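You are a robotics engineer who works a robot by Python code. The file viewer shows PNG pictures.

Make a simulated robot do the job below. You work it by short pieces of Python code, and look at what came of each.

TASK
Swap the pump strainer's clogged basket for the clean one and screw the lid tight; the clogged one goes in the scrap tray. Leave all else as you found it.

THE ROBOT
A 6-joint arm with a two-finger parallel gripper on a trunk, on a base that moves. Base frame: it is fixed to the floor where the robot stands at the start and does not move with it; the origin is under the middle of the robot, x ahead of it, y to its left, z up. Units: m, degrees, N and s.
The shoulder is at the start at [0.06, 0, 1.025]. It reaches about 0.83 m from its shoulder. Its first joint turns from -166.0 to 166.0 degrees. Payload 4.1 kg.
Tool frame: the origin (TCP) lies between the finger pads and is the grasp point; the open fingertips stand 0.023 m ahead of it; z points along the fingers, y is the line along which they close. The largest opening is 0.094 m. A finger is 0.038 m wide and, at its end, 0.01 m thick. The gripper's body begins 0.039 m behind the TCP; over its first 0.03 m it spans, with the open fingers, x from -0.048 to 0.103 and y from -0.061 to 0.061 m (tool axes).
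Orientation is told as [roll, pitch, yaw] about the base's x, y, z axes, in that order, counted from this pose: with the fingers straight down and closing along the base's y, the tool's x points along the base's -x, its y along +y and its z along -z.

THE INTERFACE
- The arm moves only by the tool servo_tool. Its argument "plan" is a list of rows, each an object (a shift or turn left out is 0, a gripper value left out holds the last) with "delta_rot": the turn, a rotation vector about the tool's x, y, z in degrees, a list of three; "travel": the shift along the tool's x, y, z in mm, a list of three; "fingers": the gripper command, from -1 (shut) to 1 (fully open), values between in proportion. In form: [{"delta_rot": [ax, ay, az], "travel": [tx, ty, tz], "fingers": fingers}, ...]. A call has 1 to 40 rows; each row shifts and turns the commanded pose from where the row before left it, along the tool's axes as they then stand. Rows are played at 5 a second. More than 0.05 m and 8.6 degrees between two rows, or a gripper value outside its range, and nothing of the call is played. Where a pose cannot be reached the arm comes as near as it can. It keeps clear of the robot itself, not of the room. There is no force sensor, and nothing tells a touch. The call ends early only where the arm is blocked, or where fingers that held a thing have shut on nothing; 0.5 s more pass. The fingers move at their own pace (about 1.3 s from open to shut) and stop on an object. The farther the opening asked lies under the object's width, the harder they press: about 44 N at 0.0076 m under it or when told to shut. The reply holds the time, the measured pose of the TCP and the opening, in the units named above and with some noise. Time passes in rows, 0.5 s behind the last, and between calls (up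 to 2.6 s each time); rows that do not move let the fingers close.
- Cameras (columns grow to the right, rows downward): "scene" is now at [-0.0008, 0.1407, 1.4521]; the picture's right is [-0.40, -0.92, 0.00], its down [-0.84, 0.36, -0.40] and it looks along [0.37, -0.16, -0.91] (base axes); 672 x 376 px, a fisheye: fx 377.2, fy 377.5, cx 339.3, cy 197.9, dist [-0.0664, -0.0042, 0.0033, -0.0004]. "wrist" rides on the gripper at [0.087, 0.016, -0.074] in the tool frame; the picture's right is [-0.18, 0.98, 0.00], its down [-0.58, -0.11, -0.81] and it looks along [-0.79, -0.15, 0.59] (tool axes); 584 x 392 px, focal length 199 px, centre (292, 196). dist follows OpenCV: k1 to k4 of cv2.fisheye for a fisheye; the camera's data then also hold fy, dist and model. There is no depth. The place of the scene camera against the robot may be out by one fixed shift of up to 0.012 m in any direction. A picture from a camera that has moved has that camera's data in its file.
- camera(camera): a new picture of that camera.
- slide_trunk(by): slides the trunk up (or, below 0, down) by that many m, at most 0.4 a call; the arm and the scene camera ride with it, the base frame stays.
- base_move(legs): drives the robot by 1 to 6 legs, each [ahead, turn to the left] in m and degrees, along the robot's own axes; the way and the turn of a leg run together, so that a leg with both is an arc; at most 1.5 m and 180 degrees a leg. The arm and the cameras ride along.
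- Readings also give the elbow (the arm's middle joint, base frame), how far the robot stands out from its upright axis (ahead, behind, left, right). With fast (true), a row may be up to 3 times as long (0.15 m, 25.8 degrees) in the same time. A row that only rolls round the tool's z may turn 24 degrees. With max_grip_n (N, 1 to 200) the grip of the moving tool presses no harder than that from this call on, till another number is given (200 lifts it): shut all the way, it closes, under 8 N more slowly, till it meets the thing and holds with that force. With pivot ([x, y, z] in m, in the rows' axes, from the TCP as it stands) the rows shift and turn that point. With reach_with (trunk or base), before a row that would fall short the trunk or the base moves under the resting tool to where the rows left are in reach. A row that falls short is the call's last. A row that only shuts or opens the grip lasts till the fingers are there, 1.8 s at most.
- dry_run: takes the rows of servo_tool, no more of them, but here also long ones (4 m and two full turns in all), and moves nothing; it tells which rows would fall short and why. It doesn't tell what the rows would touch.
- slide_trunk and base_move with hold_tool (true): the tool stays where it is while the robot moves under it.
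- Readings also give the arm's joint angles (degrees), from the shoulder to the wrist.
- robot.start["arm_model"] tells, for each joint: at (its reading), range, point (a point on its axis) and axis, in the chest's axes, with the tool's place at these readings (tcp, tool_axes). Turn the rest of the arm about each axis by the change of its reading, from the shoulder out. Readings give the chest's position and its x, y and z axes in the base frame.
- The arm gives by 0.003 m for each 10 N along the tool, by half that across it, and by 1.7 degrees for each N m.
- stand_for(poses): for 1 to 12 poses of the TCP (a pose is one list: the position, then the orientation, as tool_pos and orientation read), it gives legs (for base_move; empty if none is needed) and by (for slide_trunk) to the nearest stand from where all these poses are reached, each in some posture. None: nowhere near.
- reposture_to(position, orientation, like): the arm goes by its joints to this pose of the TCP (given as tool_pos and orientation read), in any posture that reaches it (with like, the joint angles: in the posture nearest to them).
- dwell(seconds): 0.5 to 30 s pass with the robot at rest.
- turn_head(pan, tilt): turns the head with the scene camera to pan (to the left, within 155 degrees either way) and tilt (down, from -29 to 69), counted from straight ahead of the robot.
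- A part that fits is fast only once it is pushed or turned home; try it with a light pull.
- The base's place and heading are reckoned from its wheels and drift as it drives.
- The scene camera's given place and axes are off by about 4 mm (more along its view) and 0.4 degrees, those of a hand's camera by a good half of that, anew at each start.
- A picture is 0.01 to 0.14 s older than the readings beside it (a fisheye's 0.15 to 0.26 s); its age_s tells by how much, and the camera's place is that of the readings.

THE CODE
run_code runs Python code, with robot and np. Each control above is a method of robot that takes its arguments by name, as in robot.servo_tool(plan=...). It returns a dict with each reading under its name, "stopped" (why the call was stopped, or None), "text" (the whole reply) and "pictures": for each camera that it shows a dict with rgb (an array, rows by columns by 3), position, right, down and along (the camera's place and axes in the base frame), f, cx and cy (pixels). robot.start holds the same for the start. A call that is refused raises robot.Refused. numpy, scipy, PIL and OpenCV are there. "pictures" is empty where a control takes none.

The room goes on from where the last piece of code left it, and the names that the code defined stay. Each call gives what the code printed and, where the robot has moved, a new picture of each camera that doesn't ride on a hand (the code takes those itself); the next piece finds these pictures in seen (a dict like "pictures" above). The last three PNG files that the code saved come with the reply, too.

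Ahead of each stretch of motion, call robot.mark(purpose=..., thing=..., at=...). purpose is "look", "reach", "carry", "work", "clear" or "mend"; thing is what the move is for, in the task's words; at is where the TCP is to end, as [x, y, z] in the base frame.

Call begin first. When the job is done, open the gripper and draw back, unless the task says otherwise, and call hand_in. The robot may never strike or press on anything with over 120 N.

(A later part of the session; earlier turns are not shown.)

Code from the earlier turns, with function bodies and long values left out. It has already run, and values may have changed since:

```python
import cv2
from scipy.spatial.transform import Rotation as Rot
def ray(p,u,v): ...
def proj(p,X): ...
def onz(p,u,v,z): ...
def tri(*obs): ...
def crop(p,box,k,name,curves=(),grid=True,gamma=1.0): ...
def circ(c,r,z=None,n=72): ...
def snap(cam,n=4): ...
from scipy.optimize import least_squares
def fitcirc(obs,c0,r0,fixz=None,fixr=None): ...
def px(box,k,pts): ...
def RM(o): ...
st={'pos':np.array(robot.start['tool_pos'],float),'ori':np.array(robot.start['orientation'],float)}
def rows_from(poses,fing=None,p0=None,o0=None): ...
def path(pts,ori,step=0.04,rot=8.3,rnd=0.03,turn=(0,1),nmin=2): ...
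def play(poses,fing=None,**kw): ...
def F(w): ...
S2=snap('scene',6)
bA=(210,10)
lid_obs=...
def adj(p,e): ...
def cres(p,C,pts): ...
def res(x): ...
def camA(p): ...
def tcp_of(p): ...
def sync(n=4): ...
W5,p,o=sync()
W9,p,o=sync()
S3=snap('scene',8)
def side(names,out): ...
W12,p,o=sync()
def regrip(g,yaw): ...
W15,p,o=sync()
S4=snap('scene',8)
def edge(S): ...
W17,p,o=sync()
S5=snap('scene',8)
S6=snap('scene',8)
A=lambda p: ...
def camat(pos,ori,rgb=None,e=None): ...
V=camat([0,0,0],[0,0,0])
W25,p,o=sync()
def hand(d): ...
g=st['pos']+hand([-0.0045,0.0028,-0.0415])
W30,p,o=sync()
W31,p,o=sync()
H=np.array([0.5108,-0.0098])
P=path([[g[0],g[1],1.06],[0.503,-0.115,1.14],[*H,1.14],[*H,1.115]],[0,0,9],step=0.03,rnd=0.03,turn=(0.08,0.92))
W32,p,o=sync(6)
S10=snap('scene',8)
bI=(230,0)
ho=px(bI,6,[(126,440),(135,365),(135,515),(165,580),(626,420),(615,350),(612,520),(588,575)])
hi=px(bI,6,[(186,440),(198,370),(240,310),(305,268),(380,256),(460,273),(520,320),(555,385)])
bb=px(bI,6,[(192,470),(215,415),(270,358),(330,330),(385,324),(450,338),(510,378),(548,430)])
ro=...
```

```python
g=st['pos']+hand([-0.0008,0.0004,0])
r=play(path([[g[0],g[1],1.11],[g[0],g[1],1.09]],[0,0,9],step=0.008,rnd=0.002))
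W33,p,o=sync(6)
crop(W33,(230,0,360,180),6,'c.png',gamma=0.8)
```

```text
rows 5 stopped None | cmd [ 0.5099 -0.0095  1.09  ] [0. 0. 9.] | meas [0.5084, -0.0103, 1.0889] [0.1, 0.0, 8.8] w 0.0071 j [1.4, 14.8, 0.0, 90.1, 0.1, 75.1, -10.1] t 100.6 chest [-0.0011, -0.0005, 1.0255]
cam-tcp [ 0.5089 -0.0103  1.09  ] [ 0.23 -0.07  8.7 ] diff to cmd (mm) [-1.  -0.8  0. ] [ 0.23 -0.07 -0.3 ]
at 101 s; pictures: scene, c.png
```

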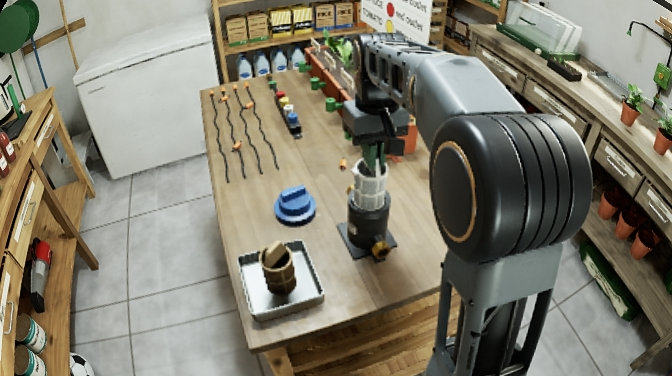

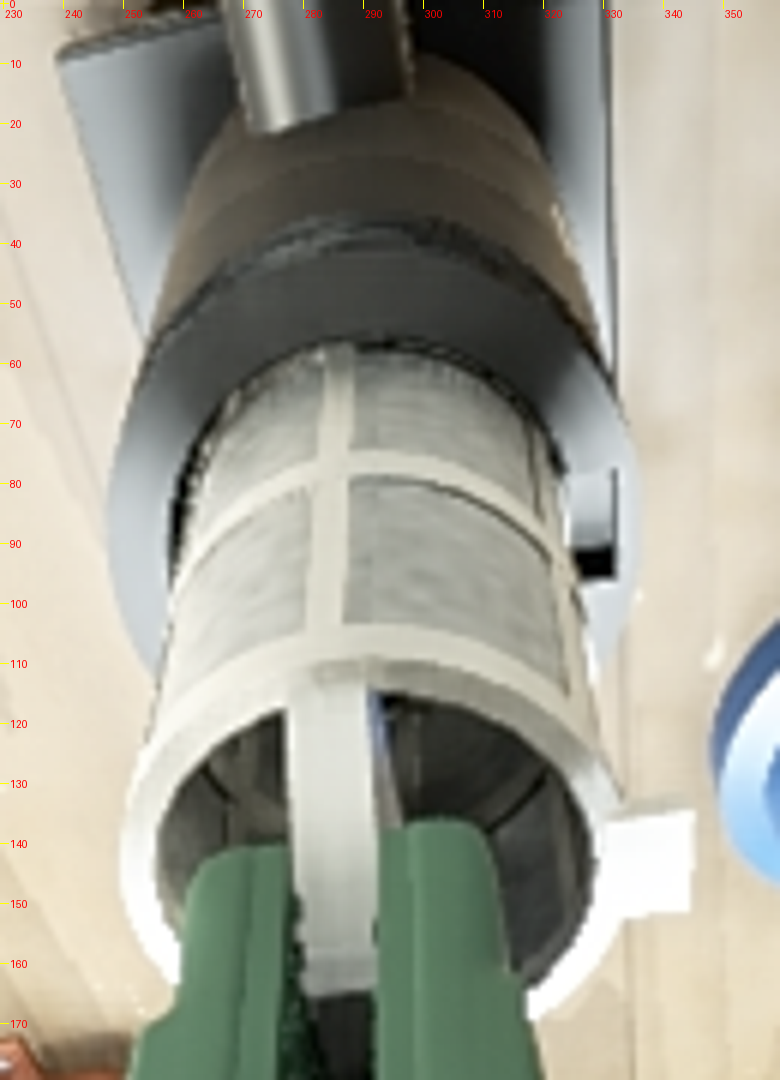

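```python
r=play(path([[g[0],g[1],1.026]],[0,0,9],step=0.012))
W34,p,o=sync(6)
crop(W34,(230,70,360,190),8,'c.png',gamma=1)
```

```text
rows 8 stopped None | cmd [ 0.5099 -0.0095  1.026 ] [0. 0. 9.] | meas [0.5103, -0.0101, 1.0251] [0.1, 0.1, 8.7] w 0.0066 j [1.4, 17.8, 0.0, 97.2, 0.1, 65.1, -10.1] t 102.5 chest [-0.0008, -0.0005, 1.0256]
cam-tcp [ 0.5108 -0.01    1.0253] [ 0.05 -0.01  8.65] diff to cmd (mm) [ 0.9 -0.5 -0.7] [ 0.05 -0.01 -0.35]
at 103 s; pictures: scene, c.png
```

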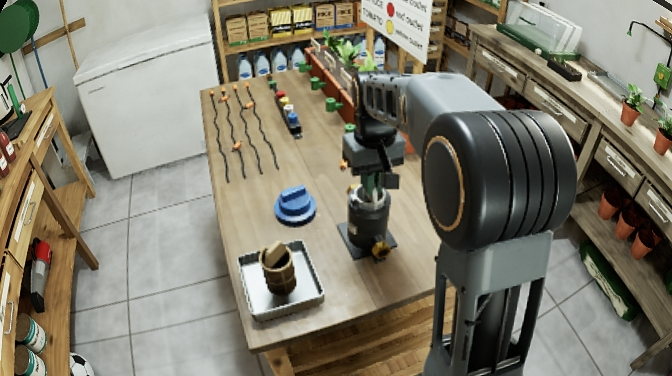

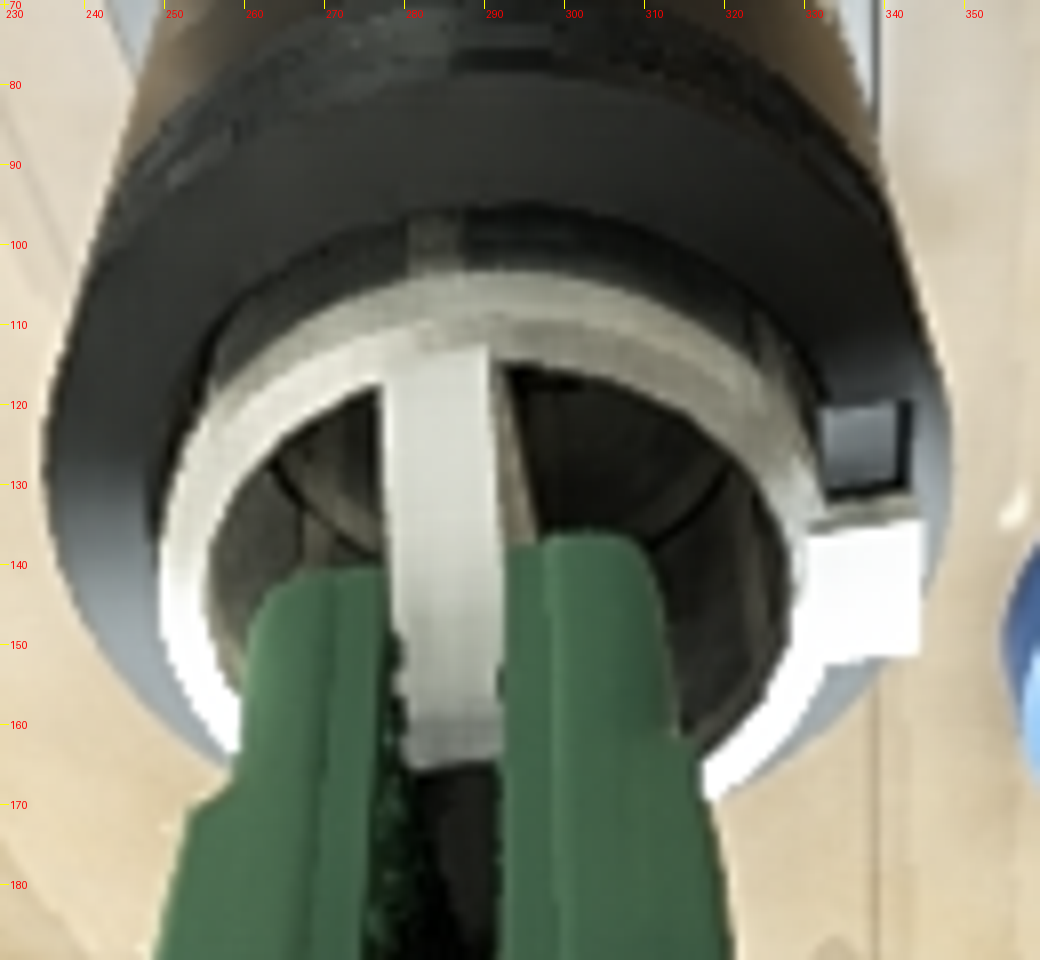

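```python
bJ=(230,70)
ho=px(bJ,8,[(44,460),(52,560),(95,650),(160,725),(225,770),(951,440),(945,520),(930,580),(860,690),(800,745),(745,782)])
c,_,e=fitcirc([(V,ho)],[0,0,-0.04],0.04,fixr=0.04);print(c,e,fitcirc([(V,ho)],[0,0,-0.04],0.04,fixz=-0.0424))
for a in [(822,404),(911,398)]: print('notch near',onz(V,*px(bJ,8,[a])[0],-0.0424).round(4))
for z in(-0.031,-0.0285):
  for a in [(810,535),(920,520),(918,654),(825,666)]: print('lug',onz(V,*px(bJ,8,[a])[0],z).round(4))
for a in [(385,385),(492,362),(410,770),(500,757)]: print('fin',onz(V,*px(bJ,8,[a])[0],-0.031 if a[1]<500 else -0.002).round(4))
```

```text
[ 0.0013  0.0007 -0.0434] 0.27 (array([ 0.0005,  0.0008, -0.0424]), np.float64(0.0397), 0.27)
notch near [-0.0087  0.0298 -0.0424]
notch near [-0.0079  0.037  -0.0424]
lug [-0.0048  0.0274 -0.031 ]
lug [-0.0046  0.0361 -0.031 ]
lug [ 0.0095  0.0363 -0.031 ]
lug [ 0.0094  0.0284 -0.031 ]
lug [-0.0068  0.0272 -0.0285]
lug [-0.0066  0.0356 -0.0285]
lug [ 0.0071  0.0358 -0.0285]
lug [ 0.007   0.0281 -0.0285]
fin [-0.0239 -0.0028 -0.031 ]
fin [-0.0243  0.0052 -0.031 ]
fin [-0.0134 -0.0025 -0.002 ]
fin [-0.0134  0.0037 -0.002 ]
at 103 s; pictures: none, as the robot has not moved
```

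```python
r=play(path([[g[0],g[1],1.005]],[0,0,9.3],step=0.005))
W35,p,o=sync(6)
crop(W25,(220,80,360,190),5,'/tmp/1.jpg',gamma=0.7);crop(W35,(220,80,360,190),5,'/tmp/2.jpg',gamma=0.8)
side(['/tmp/1.jpg','/tmp/2.jpg'],'a.png')
```

```text
rows 6 stopped None | cmd [ 0.5099 -0.0095  1.005 ] [0.  0.  9.3] | meas [0.5099, -0.0099, 1.0071] [-0.1, 0.0, 9.1] w 0.0066 j [1.2, 18.9, 0.0, 98.9, -0.2, 62.3, -10.3] t 103.9 chest [-0.0012, -0.0004, 1.0258]
cam-tcp [ 0.5098 -0.0087  1.0074] [-0.09 -0.01  9.29] diff to cmd (mm) [-0.1  0.8  2.4] [-0.09 -0.01 -0.01]
at 104 s; pictures: scene, a.png
```

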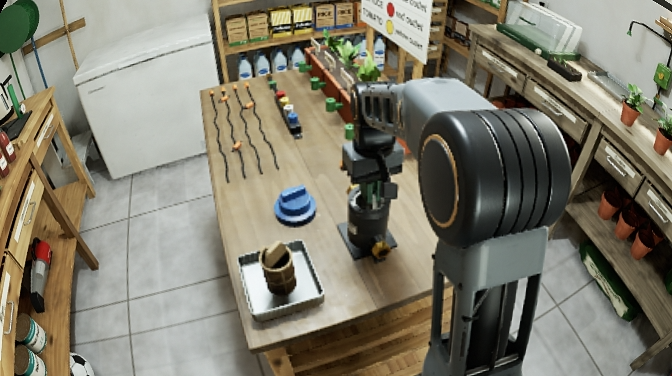

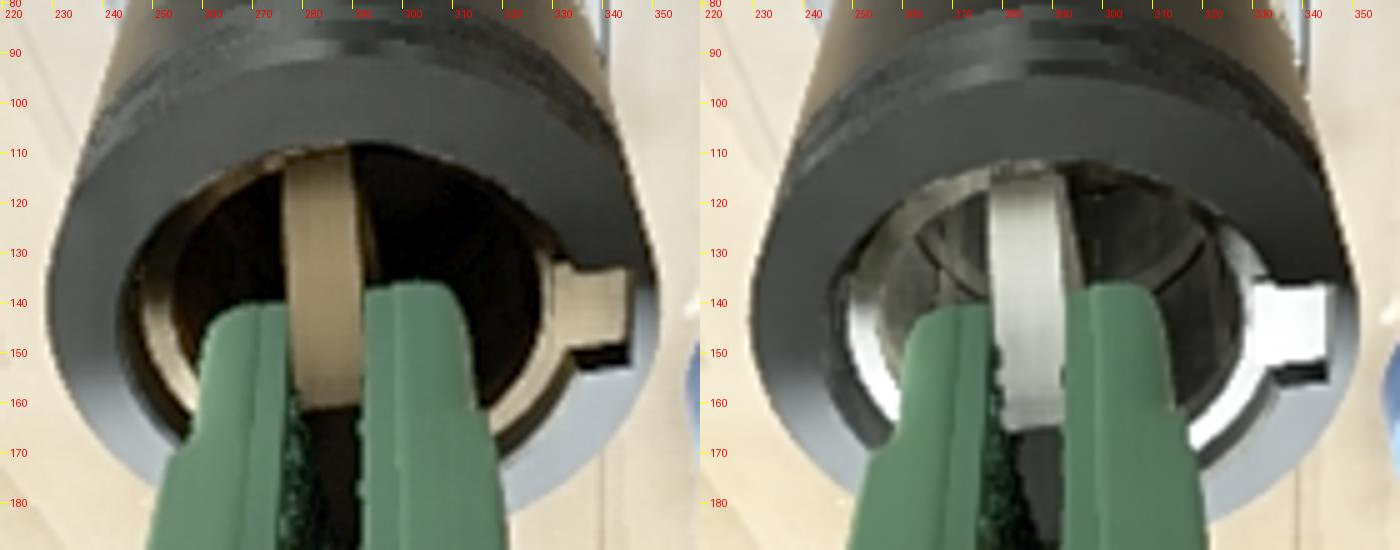

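```python
robot.mark(purpose='clear',thing='clean basket',at=[g[0],g[1],1.06])
q=np.array([g[0],g[1],1.0075])
r=play([(q,st['ori']),(q,st['ori'])],F(0.03))
LP=np.array([0.6145,0.1297])
robot.mark(purpose='reach',thing='strainer lid',at=[*LP,0.918])
P=path([[g[0],g[1],1.075],[0.59,0.097,1.065],[*LP,1.02],[*LP,0.975]],[0,0,125],step=0.03,rnd=0.025,turn=(0.16,0.9))
f=[F(0.03) if (i<3) else 1 for i in range(len(P))]
print(np.array([[*p,o[2]] for p,o in P]).round(3))
print(robot.dry_run(plan=rows_from(P))['text'])
r=play(P,f)
W36,p,o=sync(6)
crop(W36,(210,10,380,190),6,'a.png',gamma=1)
S11=snap('scene',8)
crop(S11,(220,120,460,340),4,'b.png',gamma=0.8)
```

```text
rows 2 stopped None | cmd [ 0.5099 -0.0095  1.0075] [0.  0.  9.3] | meas [0.5091, -0.0096, 1.0062] [-0.2, 0.0, 9.1] w 0.03 j [1.2, 18.8, 0.0, 99.0, -0.2, 62.2, -10.3] t 104.8 chest [-0.0008, -0.0004, 1.0256]
[[  0.51   -0.01    1.019   9.3  ]
 [  0.51   -0.01    1.04    9.3  ]
 [  0.511  -0.008   1.062  13.357]
 [  0.517   0.      1.072  21.26 ]
 [  0.526   0.012   1.073  29.163]
 [  0.535   0.023   1.072  37.065]
 [  0.544   0.035   1.071  44.968]
 [  0.552   0.047   1.07   52.871]
 [  0.561   0.059   1.069  60.774]
 [  0.57    0.071   1.067  68.676]
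 [  0.579   0.082   1.066  76.579]
 [  0.587   0.094   1.062  84.482]
 [  0.595   0.104   1.054  92.384]
 [  0.601   0.112   1.044 100.287]
 [  0.607   0.12    1.033 108.19 ]
 [  0.612   0.126   1.02  116.093]
 [  0.614   0.129   1.006 123.995]
 [  0.614   0.13    0.986 125.   ]
 [  0.614   0.13    0.975 125.   ]]
every row is in reach
rows 19 stopped None | cmd [0.6145 0.1297 0.975 ] [  0.   0. 125.] | meas [0.615, 0.1272, 0.9733] [0.1, -0.1, 125.0] w 0.0941 j [-13.0, 43.2, 0.0, 66.2, 0.0, 70.9, -111.9] t 109.1 chest [-0.0008, -0.0004, 1.0257]
cam-tcp [0.6147 0.1284 0.9756] [  0.09  -0.24 124.98] diff to cmd (mm) [ 0.2 -1.3  0.6] [ 0.09 -0.24 -0.02]
at 109 s; pictures: scene, a.png, b.png
```

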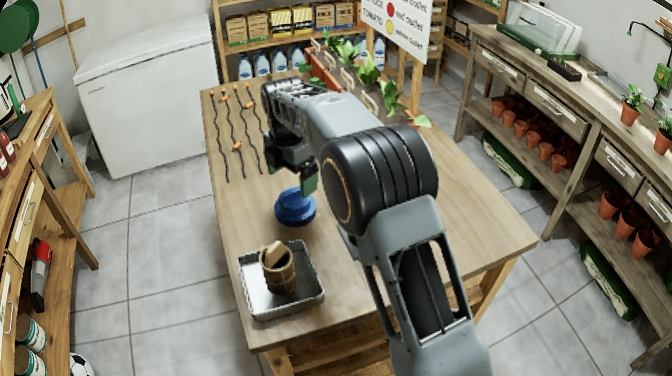

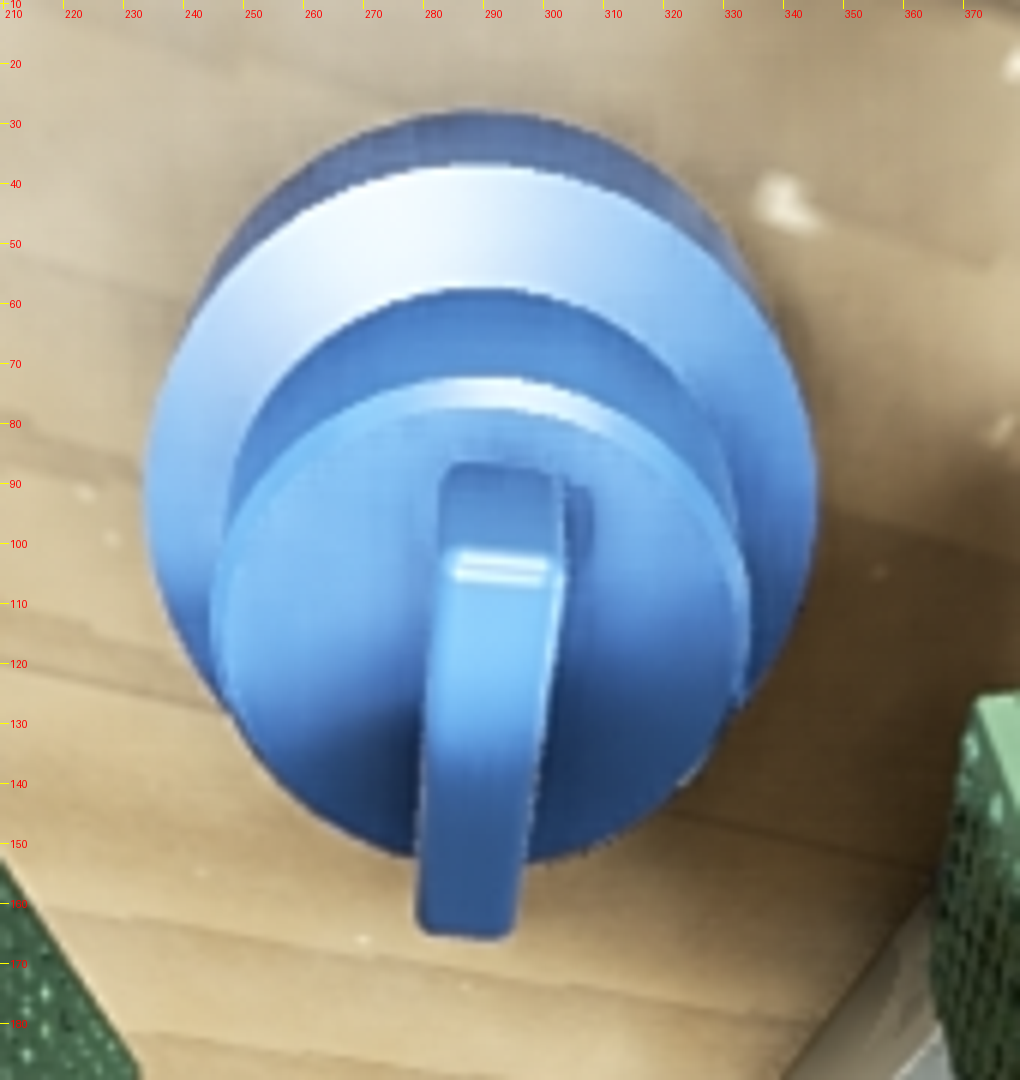

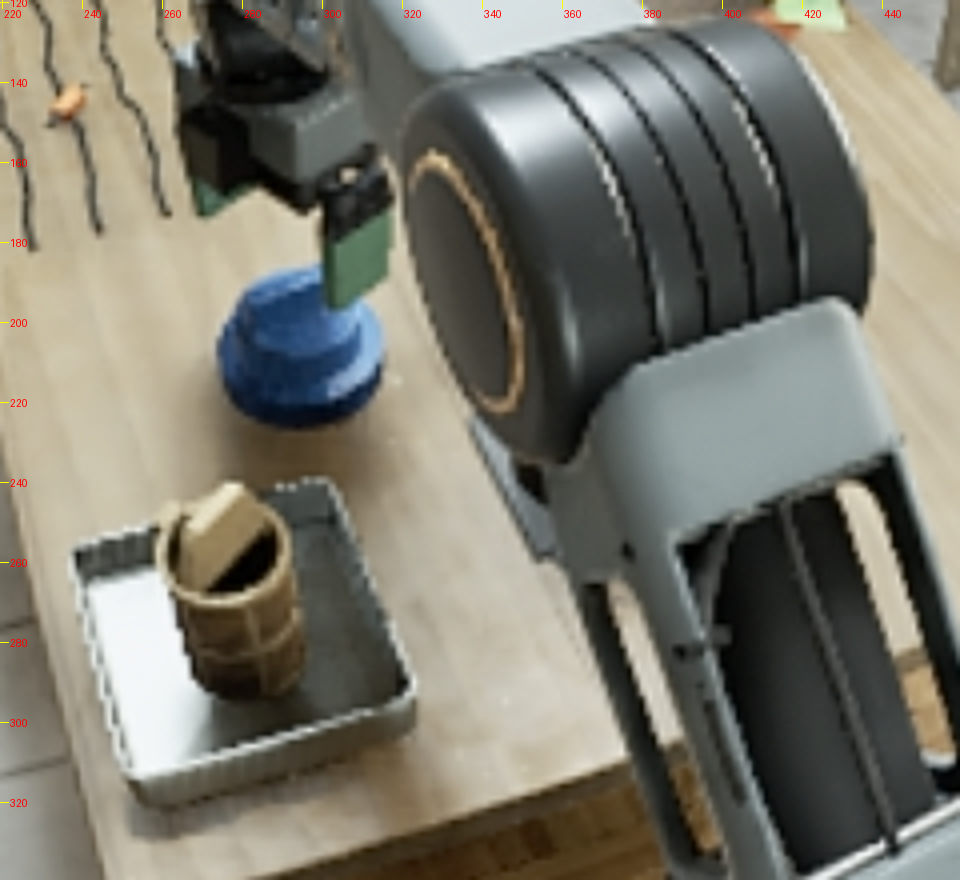

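```python
LID={'dome':(0.0443,0.0345),'skirt':(0.0208,0.0465),'bot':(0,0.0463),'domebase':(0.0237,0.0357)}
def fitlid(d,z0):
    def f(x): return sum([cres(V,circ([x[0],x[1],x[2]+LID[k][0]*1000],LID[k][1]*1000,n=1440)/1000,pts) for k,pts in d.items()],[])
    s_=least_squares(f,[0.1,0.1,z0*1000]);return s_.x.round(1),round(float(np.sqrt(np.mean(s_.fun**2))),2)
d={'skirt':px(bA,6,[(142,490),(160,385),(220,285),(330,198),(480,163),(620,198),(730,285),(797,385),(819,490),(800,615),(760,690),(165,610),(205,685)]),
   'bot':px(bA,6,[(250,205),(350,135),(480,109),(600,132),(690,200)]),
   'domebase':px(bA,6,[(240,450),(290,365),(380,303),(480,287),(580,305),(670,365),(720,450)]),
   'dome':px(bA,6,[(209,610),(235,505),(310,422),(400,385),(480,376),(570,390),(660,440),(725,515),(751,615)])}
c,e=fitlid(d,-0.107);print(c,e)
print('ref W2',fitlid({k:o[-1][1] for k,o in lid_obs.items()},-0.07),'ref W1',fitlid({k:o[1][1] for k,o in lid_obs.items()},-0.1))
```

```text
[   0.4   -0.7 -108.2] 0.48
ref W2 (array([  0. ,   0.9, -69.5]), 0.46) ref W1 (array([   1.1,   -2. , -106.2]), 0.41)
at 109 s; pictures: none, as the robot has not moved
```

```python
g=st['pos']+hand([0.0004,-0.001,0]);g[2]=0.917
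P=path([g],[0,0,125],step=0.018)
r=play(P+[P[-1]],[1]*len(P)+[-1],max_grip_n=200)
W37,p,o=sync(6)
crop(W37,(190,40,400,240),5,'a.png',gamma=1)
```

```text
rows 6 stopped None | cmd [0.6151 0.1306 0.917 ] [  0.   0. 125.] | meas [0.6144, 0.1309, 0.9154] [0.1, -0.1, 125.0] w 0.0683 j [-13.2, 47.2, 0.0, 69.3, 0.0, 63.8, -111.7] t 111.7 chest [-0.0008, -0.0004, 1.0257]
cam-tcp [0.615  0.1313 0.9178] [  0.25  -0.15 124.9 ] diff to cmd (mm) [-0.1  0.7  0.8] [ 0.25 -0.15 -0.1 ]
at 112 s; pictures: scene, a.png
```

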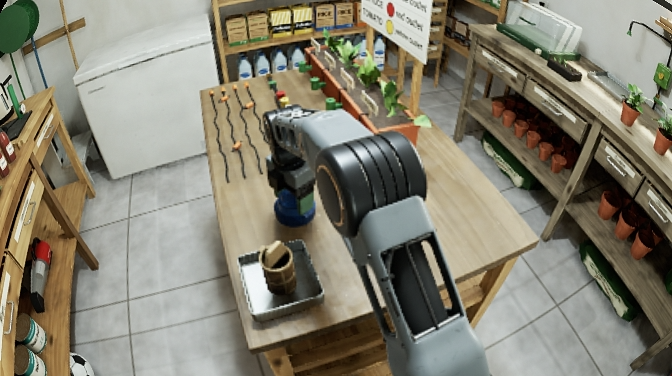

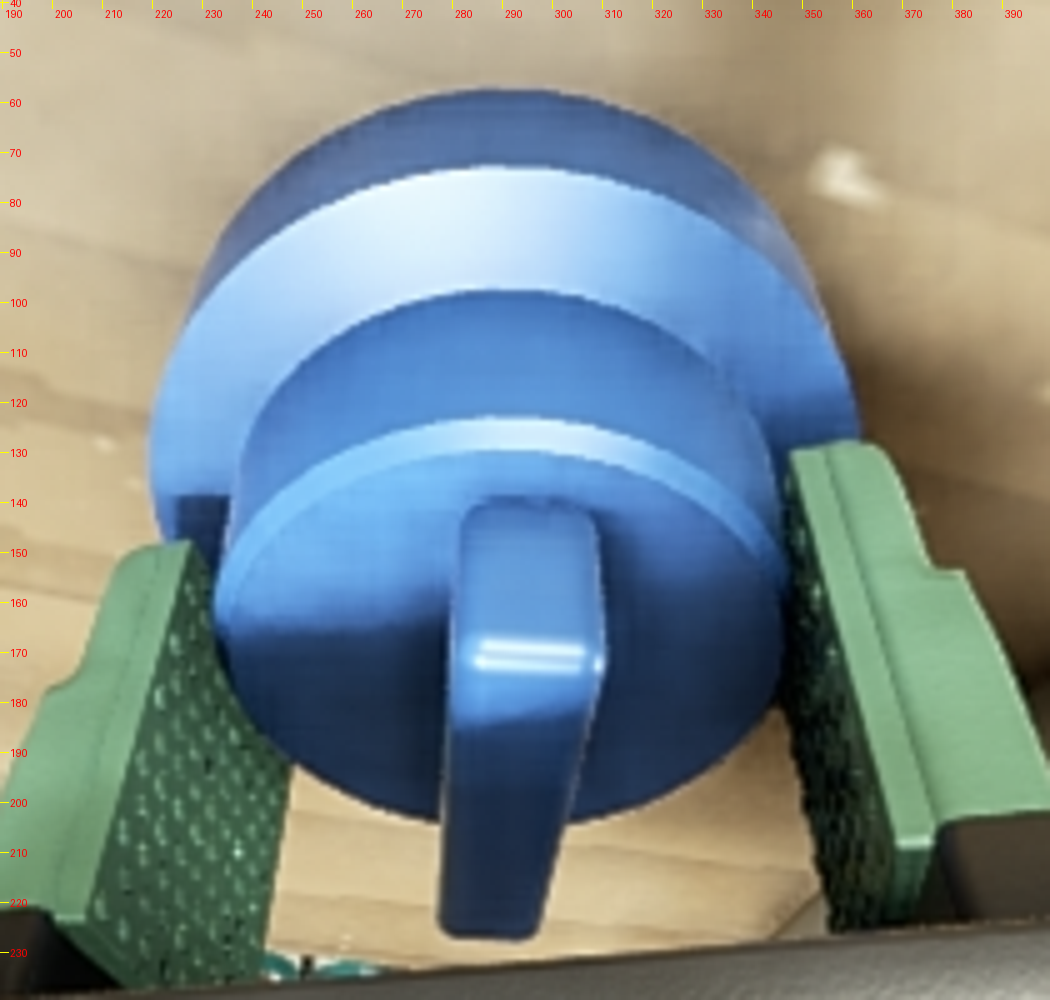

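```python
H=np.array([0.511,-0.0098])
robot.mark(purpose='carry',thing='strainer lid',at=[*H,1.027])
P=path([[g[0],g[1],1.0],[0.585,0.09,1.088],[*H,1.088],[*H,1.043]],[0,0,169],step=0.03,rnd=0.025,turn=(0.2,0.85))
print(np.array([[*p,o[2]] for p,o in P]).round(3))
print(robot.dry_run(plan=rows_from(P))['text'])
r=play(P)
W38,p,o=sync(6)
crop(camat([0,0,0],[0,0,0],W38['rgb']),(190,0,400,240),4,'a.png',gamma=0.8)
S12=snap('scene',8)
crop(S12,(335,160,405,265),8,'/tmp/1.jpg',gamma=0.7);crop(S6,(335,160,405,265),8,'/tmp/2.jpg',gamma=0.7)
side(['/tmp/1.jpg','/tmp/2.jpg'],'b.png')
```

```text
[[  0.615   0.131   0.928 125.   ]
 [  0.615   0.131   0.949 125.   ]
 [  0.615   0.131   0.976 125.   ]
 [  0.612   0.127   1.003 128.797]
 [  0.605   0.118   1.028 134.301]
 [  0.597   0.107   1.052 139.804]
 [  0.588   0.095   1.075 145.308]
 [  0.574   0.075   1.088 150.811]
 [  0.558   0.053   1.088 156.315]
 [  0.541   0.031   1.088 161.818]
 [  0.525   0.009   1.088 167.321]
 [  0.512  -0.009   1.075 169.   ]
 [  0.511  -0.01    1.054 169.   ]
 [  0.511  -0.01    1.043 169.   ]]
every row is in reach
rows 14 stopped None | cmd [ 0.511  -0.0098  1.043 ] [  0.   0. 169.] | meas [0.512, -0.0102, 1.041] [0.0, 0.0, 168.8] w 0.0683 j [1.4, 17.2, 0.0, 95.2, 0.1, 67.6, -170.2] t 114.9 chest [-0.0007, -0.0004, 1.0257]
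cam-tcp [ 0.5114 -0.0112  1.0426] [ -0.16   0.04 168.85] diff to cmd (mm) [ 0.4 -1.4 -0.4] [-0.16  0.04 -0.15]
at 115 s; pictures: scene, a.png, b.png
```

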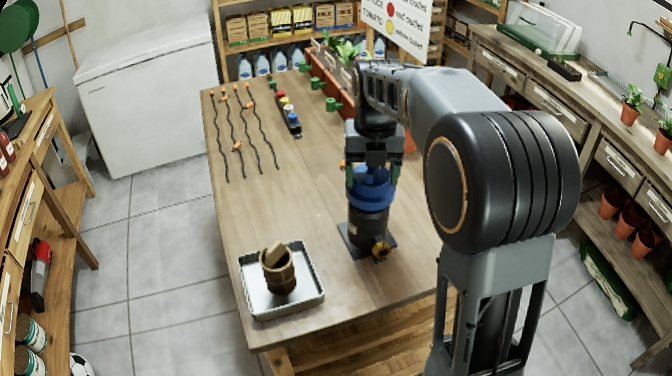

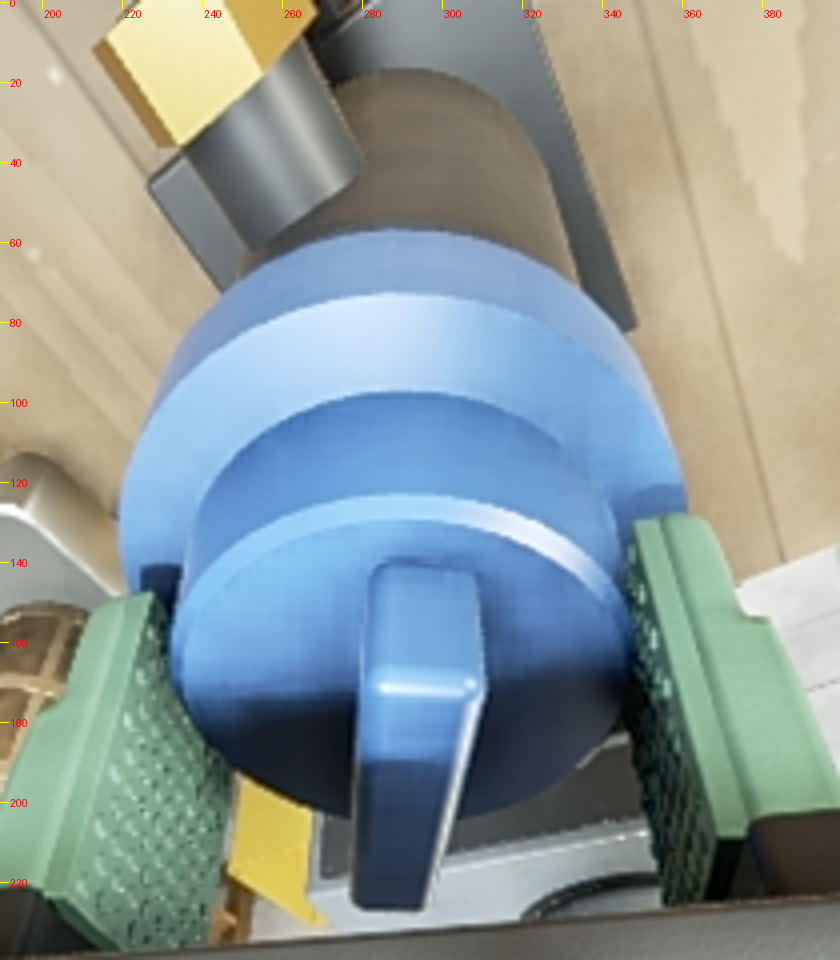

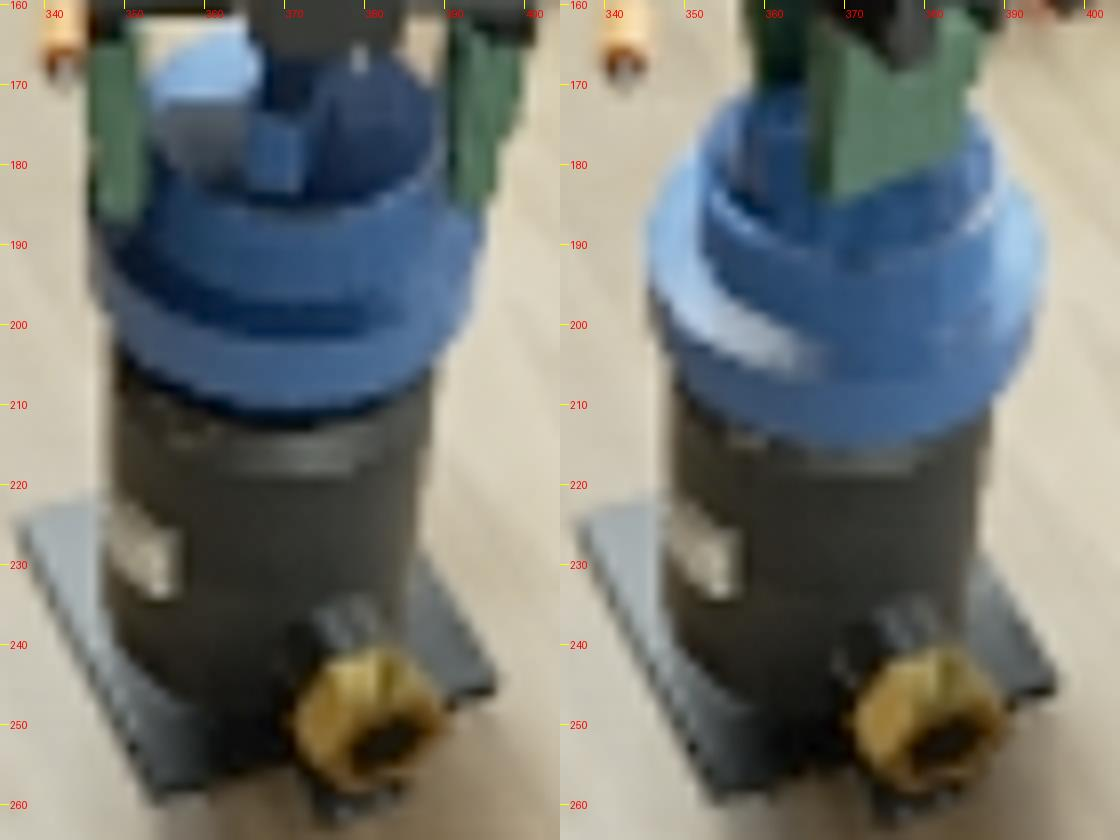

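```python
bK=(190,40)
d={'skirt':px(bK,5,[(148,460),(165,365),(220,275),(340,198),(500,165),(650,192),(770,265),(835,350),(158,520)]),
   'bot':px(bK,5,[(250,200),(350,122),(500,88),(640,112),(740,180)]),
   'domebase':px(bK,5,[(250,425),(310,350),(400,303),(505,288),(610,303),(700,352)]),
   'dome':px(bK,5,[(216,600),(250,525),(330,460),(420,425),(510,416),(610,432),(700,475),(770,545)])}
print(fitlid(d,-0.05))
print('slip in hand',np.abs(cv2.phaseCorrelate(cv2.Canny(W37['rgb'][50:210,225:355],30,60).astype(np.float32),cv2.Canny(W38['rgb'][50:210,225:355],30,60).astype(np.float32))[0]))
r=play(path([[*H,1.0245]],[0,0,169],step=0.006))
W39,p,o=sync(6)
S13=snap('scene',8);print(edge(S13))
crop(S13,(335,160,405,265),8,'/tmp/1.jpg',gamma=0.7);crop(S5,(335,160,405,265),8,'/tmp/2.jpg',gamma=0.7)
side(['/tmp/1.jpg','/tmp/2.jpg'],'b.png')
crop(W39,(190,0,400,240),4,'a.png',gamma=0.8)
```

```text
(array([ -0.3,   0.3, -52.6]), 0.49)
slip in hand [0.66782372 0.1761015 ]
rows 5 stopped None | cmd [ 0.511  -0.0098  1.0245] [  0.   0. 169.] | meas [0.5101, -0.0095, 1.0266] [0.1, 0.1, 168.8] w 0.0683 j [1.3, 18.0, 0.0, 96.7, 0.0, 65.3, -170.1] t 116.2 chest [-0.0014, -0.0004, 1.0246]
cam-tcp [ 0.5111 -0.0107  1.0274] [  0.    -0.06 168.96] diff to cmd (mm) [ 0.1 -0.9  2.9] [ 0.   -0.06 -0.04]
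215.5
at 116 s; pictures: scene, b.png, a.png
```

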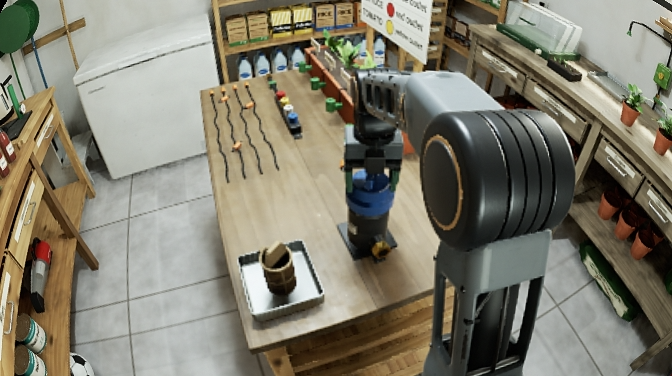

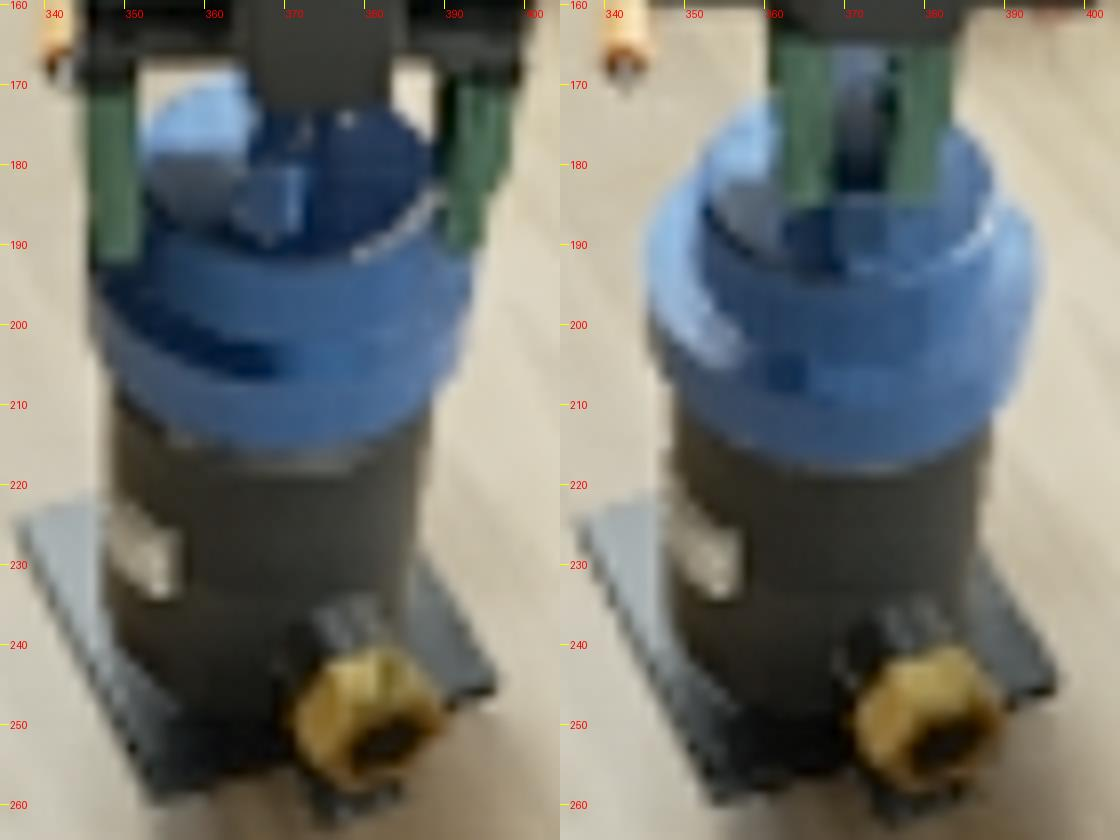

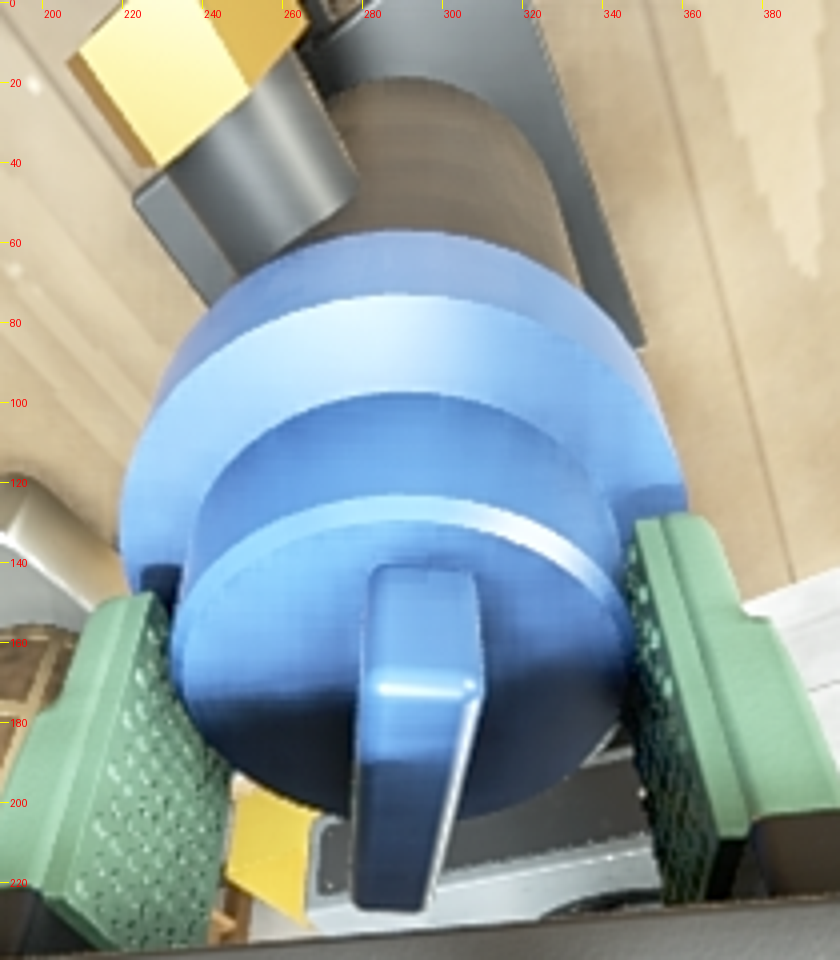

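```python
def gray(p): return cv2.cvtColor(p['rgb'],cv2.COLOR_RGB2GRAY).astype(np.float32)
def shift(Sa,Sb,box):
    x0,y0,x1,y1=box;M=np.eye(2,3,dtype=np.float32)
    cc,M=cv2.findTransformECC(gray(Sa)[y0:y1,x0:x1],gray(Sb)[y0:y1,x0:x1],M,cv2.MOTION_TRANSLATION,(3,200,1e-6),None,3)
    return M[:,2].round(2)
for n,S in [('0',S2),('650',S3),('880',S4),('1060',S5),('free',S6),('hover',S12),('now',S13)]:
    sh=shift(S2,S,(330,226,402,268));print(n,edge(S),sh,round(edge(S)-sh[1],2))
print(proj(A(S2),[[0.467,0.004,0.9647],[0.467,0.004,0.9747],[0.477,0.004,0.9647]]))
crop(W17,(190,0,400,240),3,'/tmp/1.jpg',gamma=0.8);crop(W38,(190,0,400,240),3,'/tmp/2.jpg',gamma=0.8);crop(W39,(190,0,400,240),3,'/tmp/3.jpg',gamma=0.8)
side(['/tmp/1.jpg','/tmp/2.jpg','/tmp/3.jpg'],'b.png')
# hand shift between two wrist pictures from the table's texture
from scipy.ndimage import map_coordinates,gaussian_filter
def hp(p):
    g_=np.log(gray(p)+10);return gaussian_filter(g_,1.0)-gaussian_filter(g_,6)
def relpose(Wa,pa,ya,Wb,pb,yb,boxes):
    ca=camat(pa,[0,0,ya]);uv=np.array([(u,v) for (x0,y0,x1,y1) in boxes for u in range(x0,x1) for v in range(y0,y1)],float)
    d=((uv[:,:1]-292)/199.1)*ca['right']+((uv[:,1:]-196)/199.1)*ca['down']+ca['along']
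    X=ca['position']+d*((0.868-ca['position'][2])/d[:,2:]);Ia=map_coordinates(hp(Wa),[uv[:,1],uv[:,0]],order=1);Hb=hp(Wb)
    def f(x):
        q=proj(camat(np.array(pb)+x[:3]/1000,[0,0,yb+x[3]]),X);return map_coordinates(Hb,[q[:,1],q[:,0]],order=1,mode='nearest')-Ia
    best=min([least_squares(f,[0.01,0.01,z,0.01],diff_step=None,loss='soft_l1',f_scale=0.02) for z in (-3.,0.01,3.,6.)],key=lambda s:s.cost)
    return (np.array(pb)+best.x[:3]/1000).round(4),round(yb+best.x[3],2)
bx=[(160,12,212,100),(362,10,410,140),(100,10,160,120)]
print('hover',relpose(W17,[.5111,-.0103,1.0466],169.5,W38,[*H,1.043],169,bx))
print('now',relpose(W17,[.5111,-.0103,1.0466],169.5,W39,[*H,1.027],169,bx))
for n,W,z in [('340',W5,1.0385),('520',W9,1.041),('700',W12,1.0435),('880',W15,1.0452)]: print(n,relpose(W17,[.5111,-.0103,1.0466],169.5,W,[*H,z],169,bx))
```

```text
0 221.9 [0. 0.] 221.9
650 219.23 [0.   0.16] 219.07
880 218.5 [ 0.25 -0.05] 218.55
1060 217.39 [0.31 0.03] 217.36
free 215.21 [-0.02  0.08] 215.13
hover 210.58 [-0.04 -0.08] 210.66
now 215.5 [-0.16 -0.12] 215.62
[[366.28624375 220.68548966]
 [366.56389531 217.0769845 ]
 [364.93846242 216.77002452]]
hover (array([ 0.5112, -0.0098,  1.0417]), np.float64(168.78))
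now (array([ 0.5093, -0.01  ,  1.0277]), np.float64(168.71))
340 (array([ 0.5096, -0.0096,  1.0376]), np.float64(168.71))
520 (array([ 0.5118, -0.0098,  1.0405]), np.float64(168.77))
700 (array([ 0.511 , -0.0108,  1.0432]), np.float64(169.14))
880 (array([ 0.5111, -0.0101,  1.0449]), np.float64(169.31))
at 116 s; pictures: b.png
```

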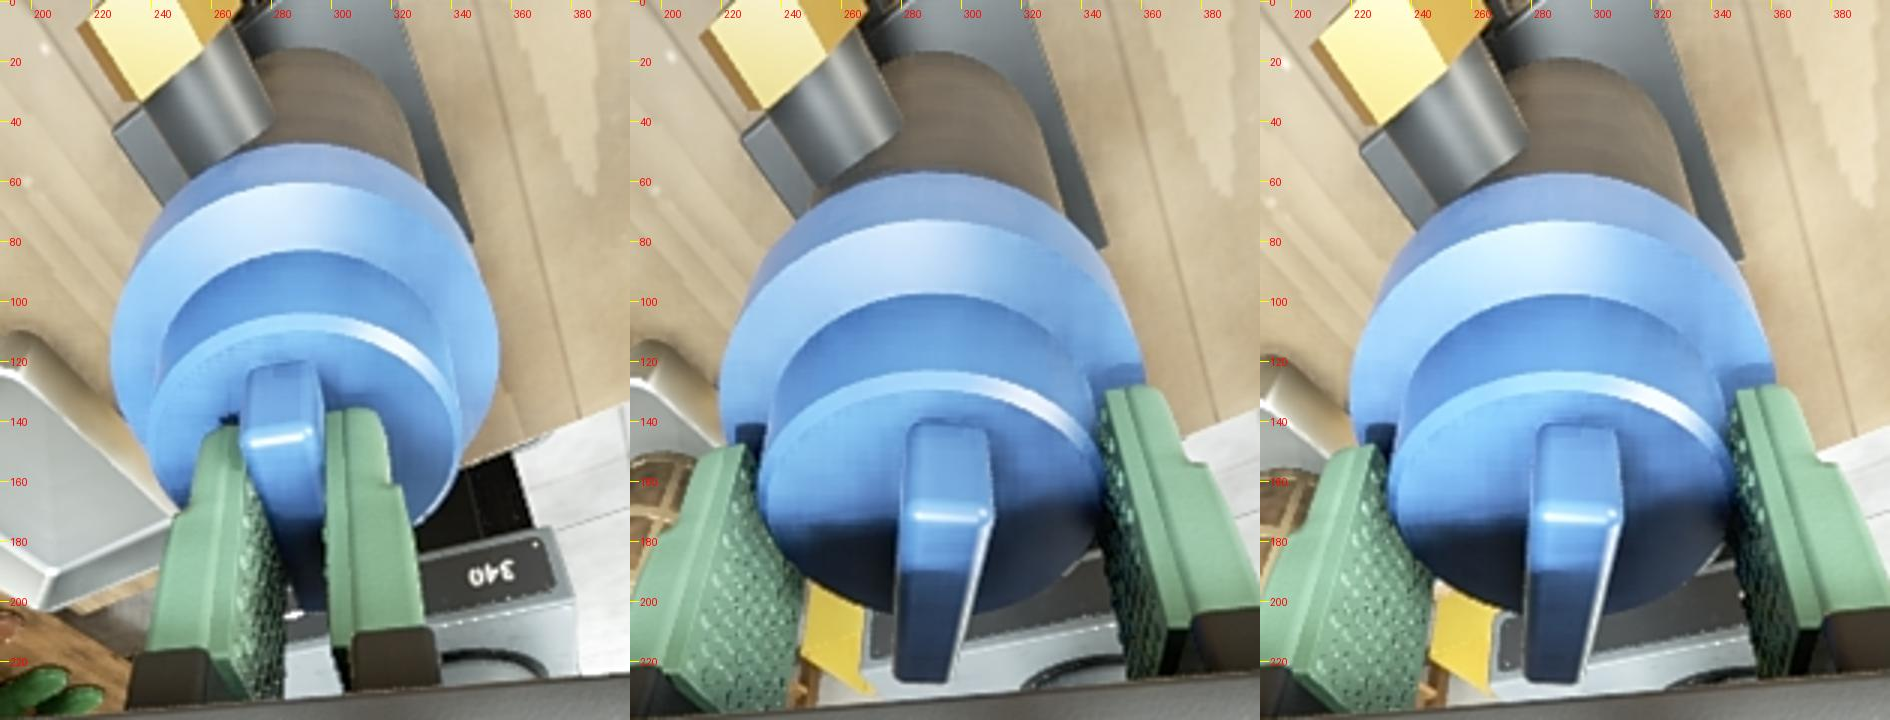

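```python
def wedge(W,u0=286,u1=296,v0=35,v1=66):
    a=W['rgb'].astype(float)[v0:v1,u0:u1].mean(1);b=a[:,2]-a[:,0];d=np.diff(b);j=np.argmax(d)
    w=d[j-2:j+3].clip(0);return v0+0.5+(w*np.arange(j-2,j+3)).sum()/w.sum()
for n,W,pos,yaw,z in [('340',W5,[0.5096,-0.0096,1.0376],168.71,0.9681),('520',W9,[0.5118,-0.0098,1.0405],168.77,0.9701),('880',W15,[0.5111,-0.0101,1.0449],169.31,0.9741),('1060',W17,[.5111,-.0103,1.0466],169.5,0.9761),('now',W39,[0.5093,-0.01,1.0277],168.71,0.9761),('now',W39,[0.5093,-0.01,1.0277],168.71,0.9801),('hover',W38,[0.5112,-0.0098,1.0417],168.78,0.9940)]:
    v=wedge(W);print(n,round(v,2),onz(camat(pos,[0,0,yaw]),290.5,v,z).round(4))
```

```text
340 45.19 [ 0.5528 -0.0274  0.9681]
520 48.27 [ 0.5533 -0.0268  0.9701]
880 46.12 [ 0.5537 -0.0271  0.9741]
1060 47.24 [ 0.5533 -0.027   0.9761]
now 57.2 [ 0.5524 -0.0278  0.9761]
now 57.2 [ 0.5537 -0.0283  0.9801]
hover 56.5 [ 0.5559 -0.0281  0.994 ]
at 116 s; pictures: none, as the robot has not moved
```

```python
def rise():
    S=snap('scene',8);sh=shift(S2,S,(330,226,402,268));print('lid above tight (mm)',round((221.9-(edge(S)-sh[1]))/0.37,1));return S
robot.mark(purpose='work',thing='strainer lid (screw tight)',at=[*H,1.013])
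r=play(path([[*H,1.0225]],[0,0,-1]))
W40,p,o=sync(4);S14=rise()
crop(W40,(190,0,400,240),4,'a.png',gamma=0.8)
```

```text
rows 23 stopped None | cmd [ 0.511  -0.0098  1.0225] [ 0.  0. -1.] | meas [0.5124, -0.0102, 1.0253] [0.1, 0.1, -1.0] w 0.0684 j [1.3, 18.1, 0.0, 96.6, 0.1, 65.2, -0.3] t 121.1 chest [0.0, -0.0002, 1.0259]
cam-tcp [ 0.5121 -0.011   1.0247] [ 0.02 -0.08 -1.  ] diff to cmd (mm) [ 1.1 -1.2  2.2] [ 0.02 -0.08  0.  ]
lid above tight (mm) 10.1
at 121 s; pictures: scene, a.png
```

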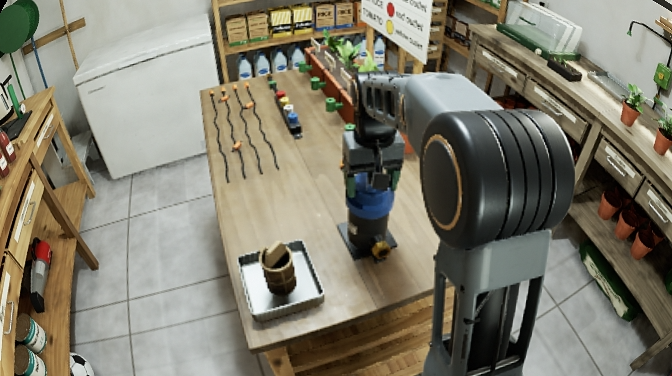

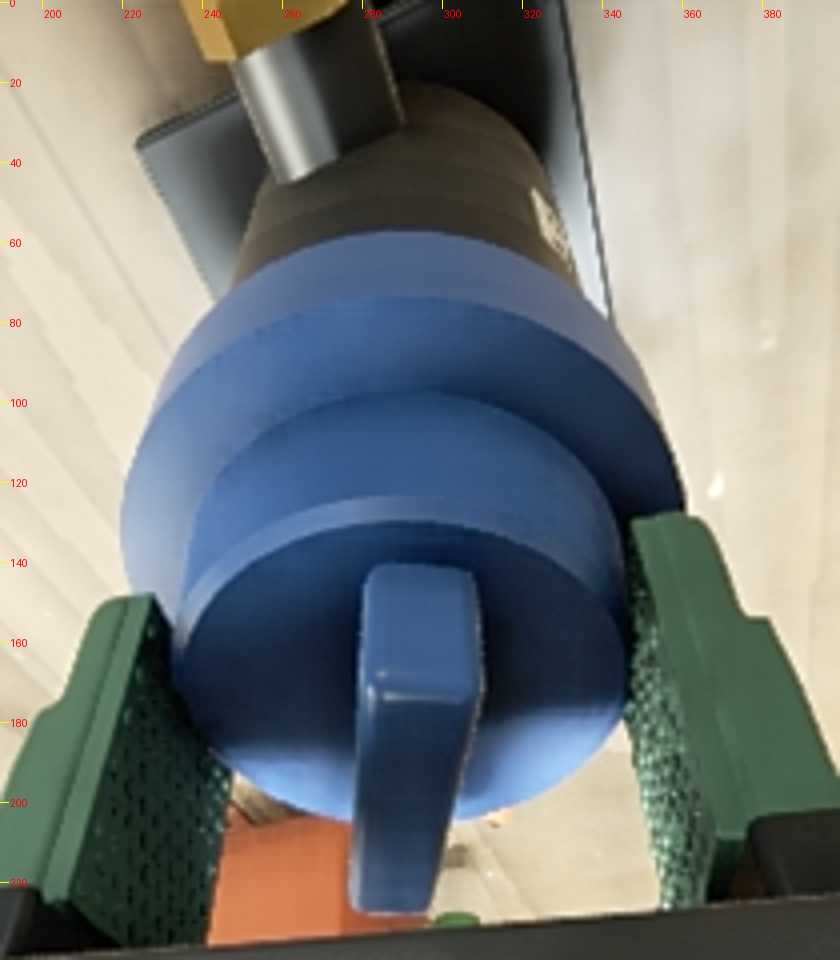

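```python
r=play(path([[*H,1.0215]],[0,0,-171]))
W41,p,o=sync(4);S15=rise()
crop(W41,(190,0,400,240),3,'/tmp/1.jpg',gamma=0.8);crop(S15,(335,160,405,265),7,'/tmp/2.jpg',gamma=0.7)
side(['/tmp/1.jpg','/tmp/2.jpg'],'b.png')
```

```text
rows 23 stopped None | cmd [ 0.511  -0.0098  1.0215] [   0.    0. -171.] | meas [0.511, -0.0101, 1.0229] [0.1, -0.1, -170.9] w 0.0684 j [1.3, 18.1, 0.0, 97.1, -0.1, 64.8, 169.7] t 125.9 chest [-0.0004, -0.0003, 1.0258]
cam-tcp [ 0.5102 -0.0107  1.0234] [   0.05   -0.14 -170.87] diff to cmd (mm) [-0.8 -0.9  1.9] [ 0.05 -0.14  0.13]
lid above tight (mm) 8.1
at 126 s; pictures: scene, b.png
```

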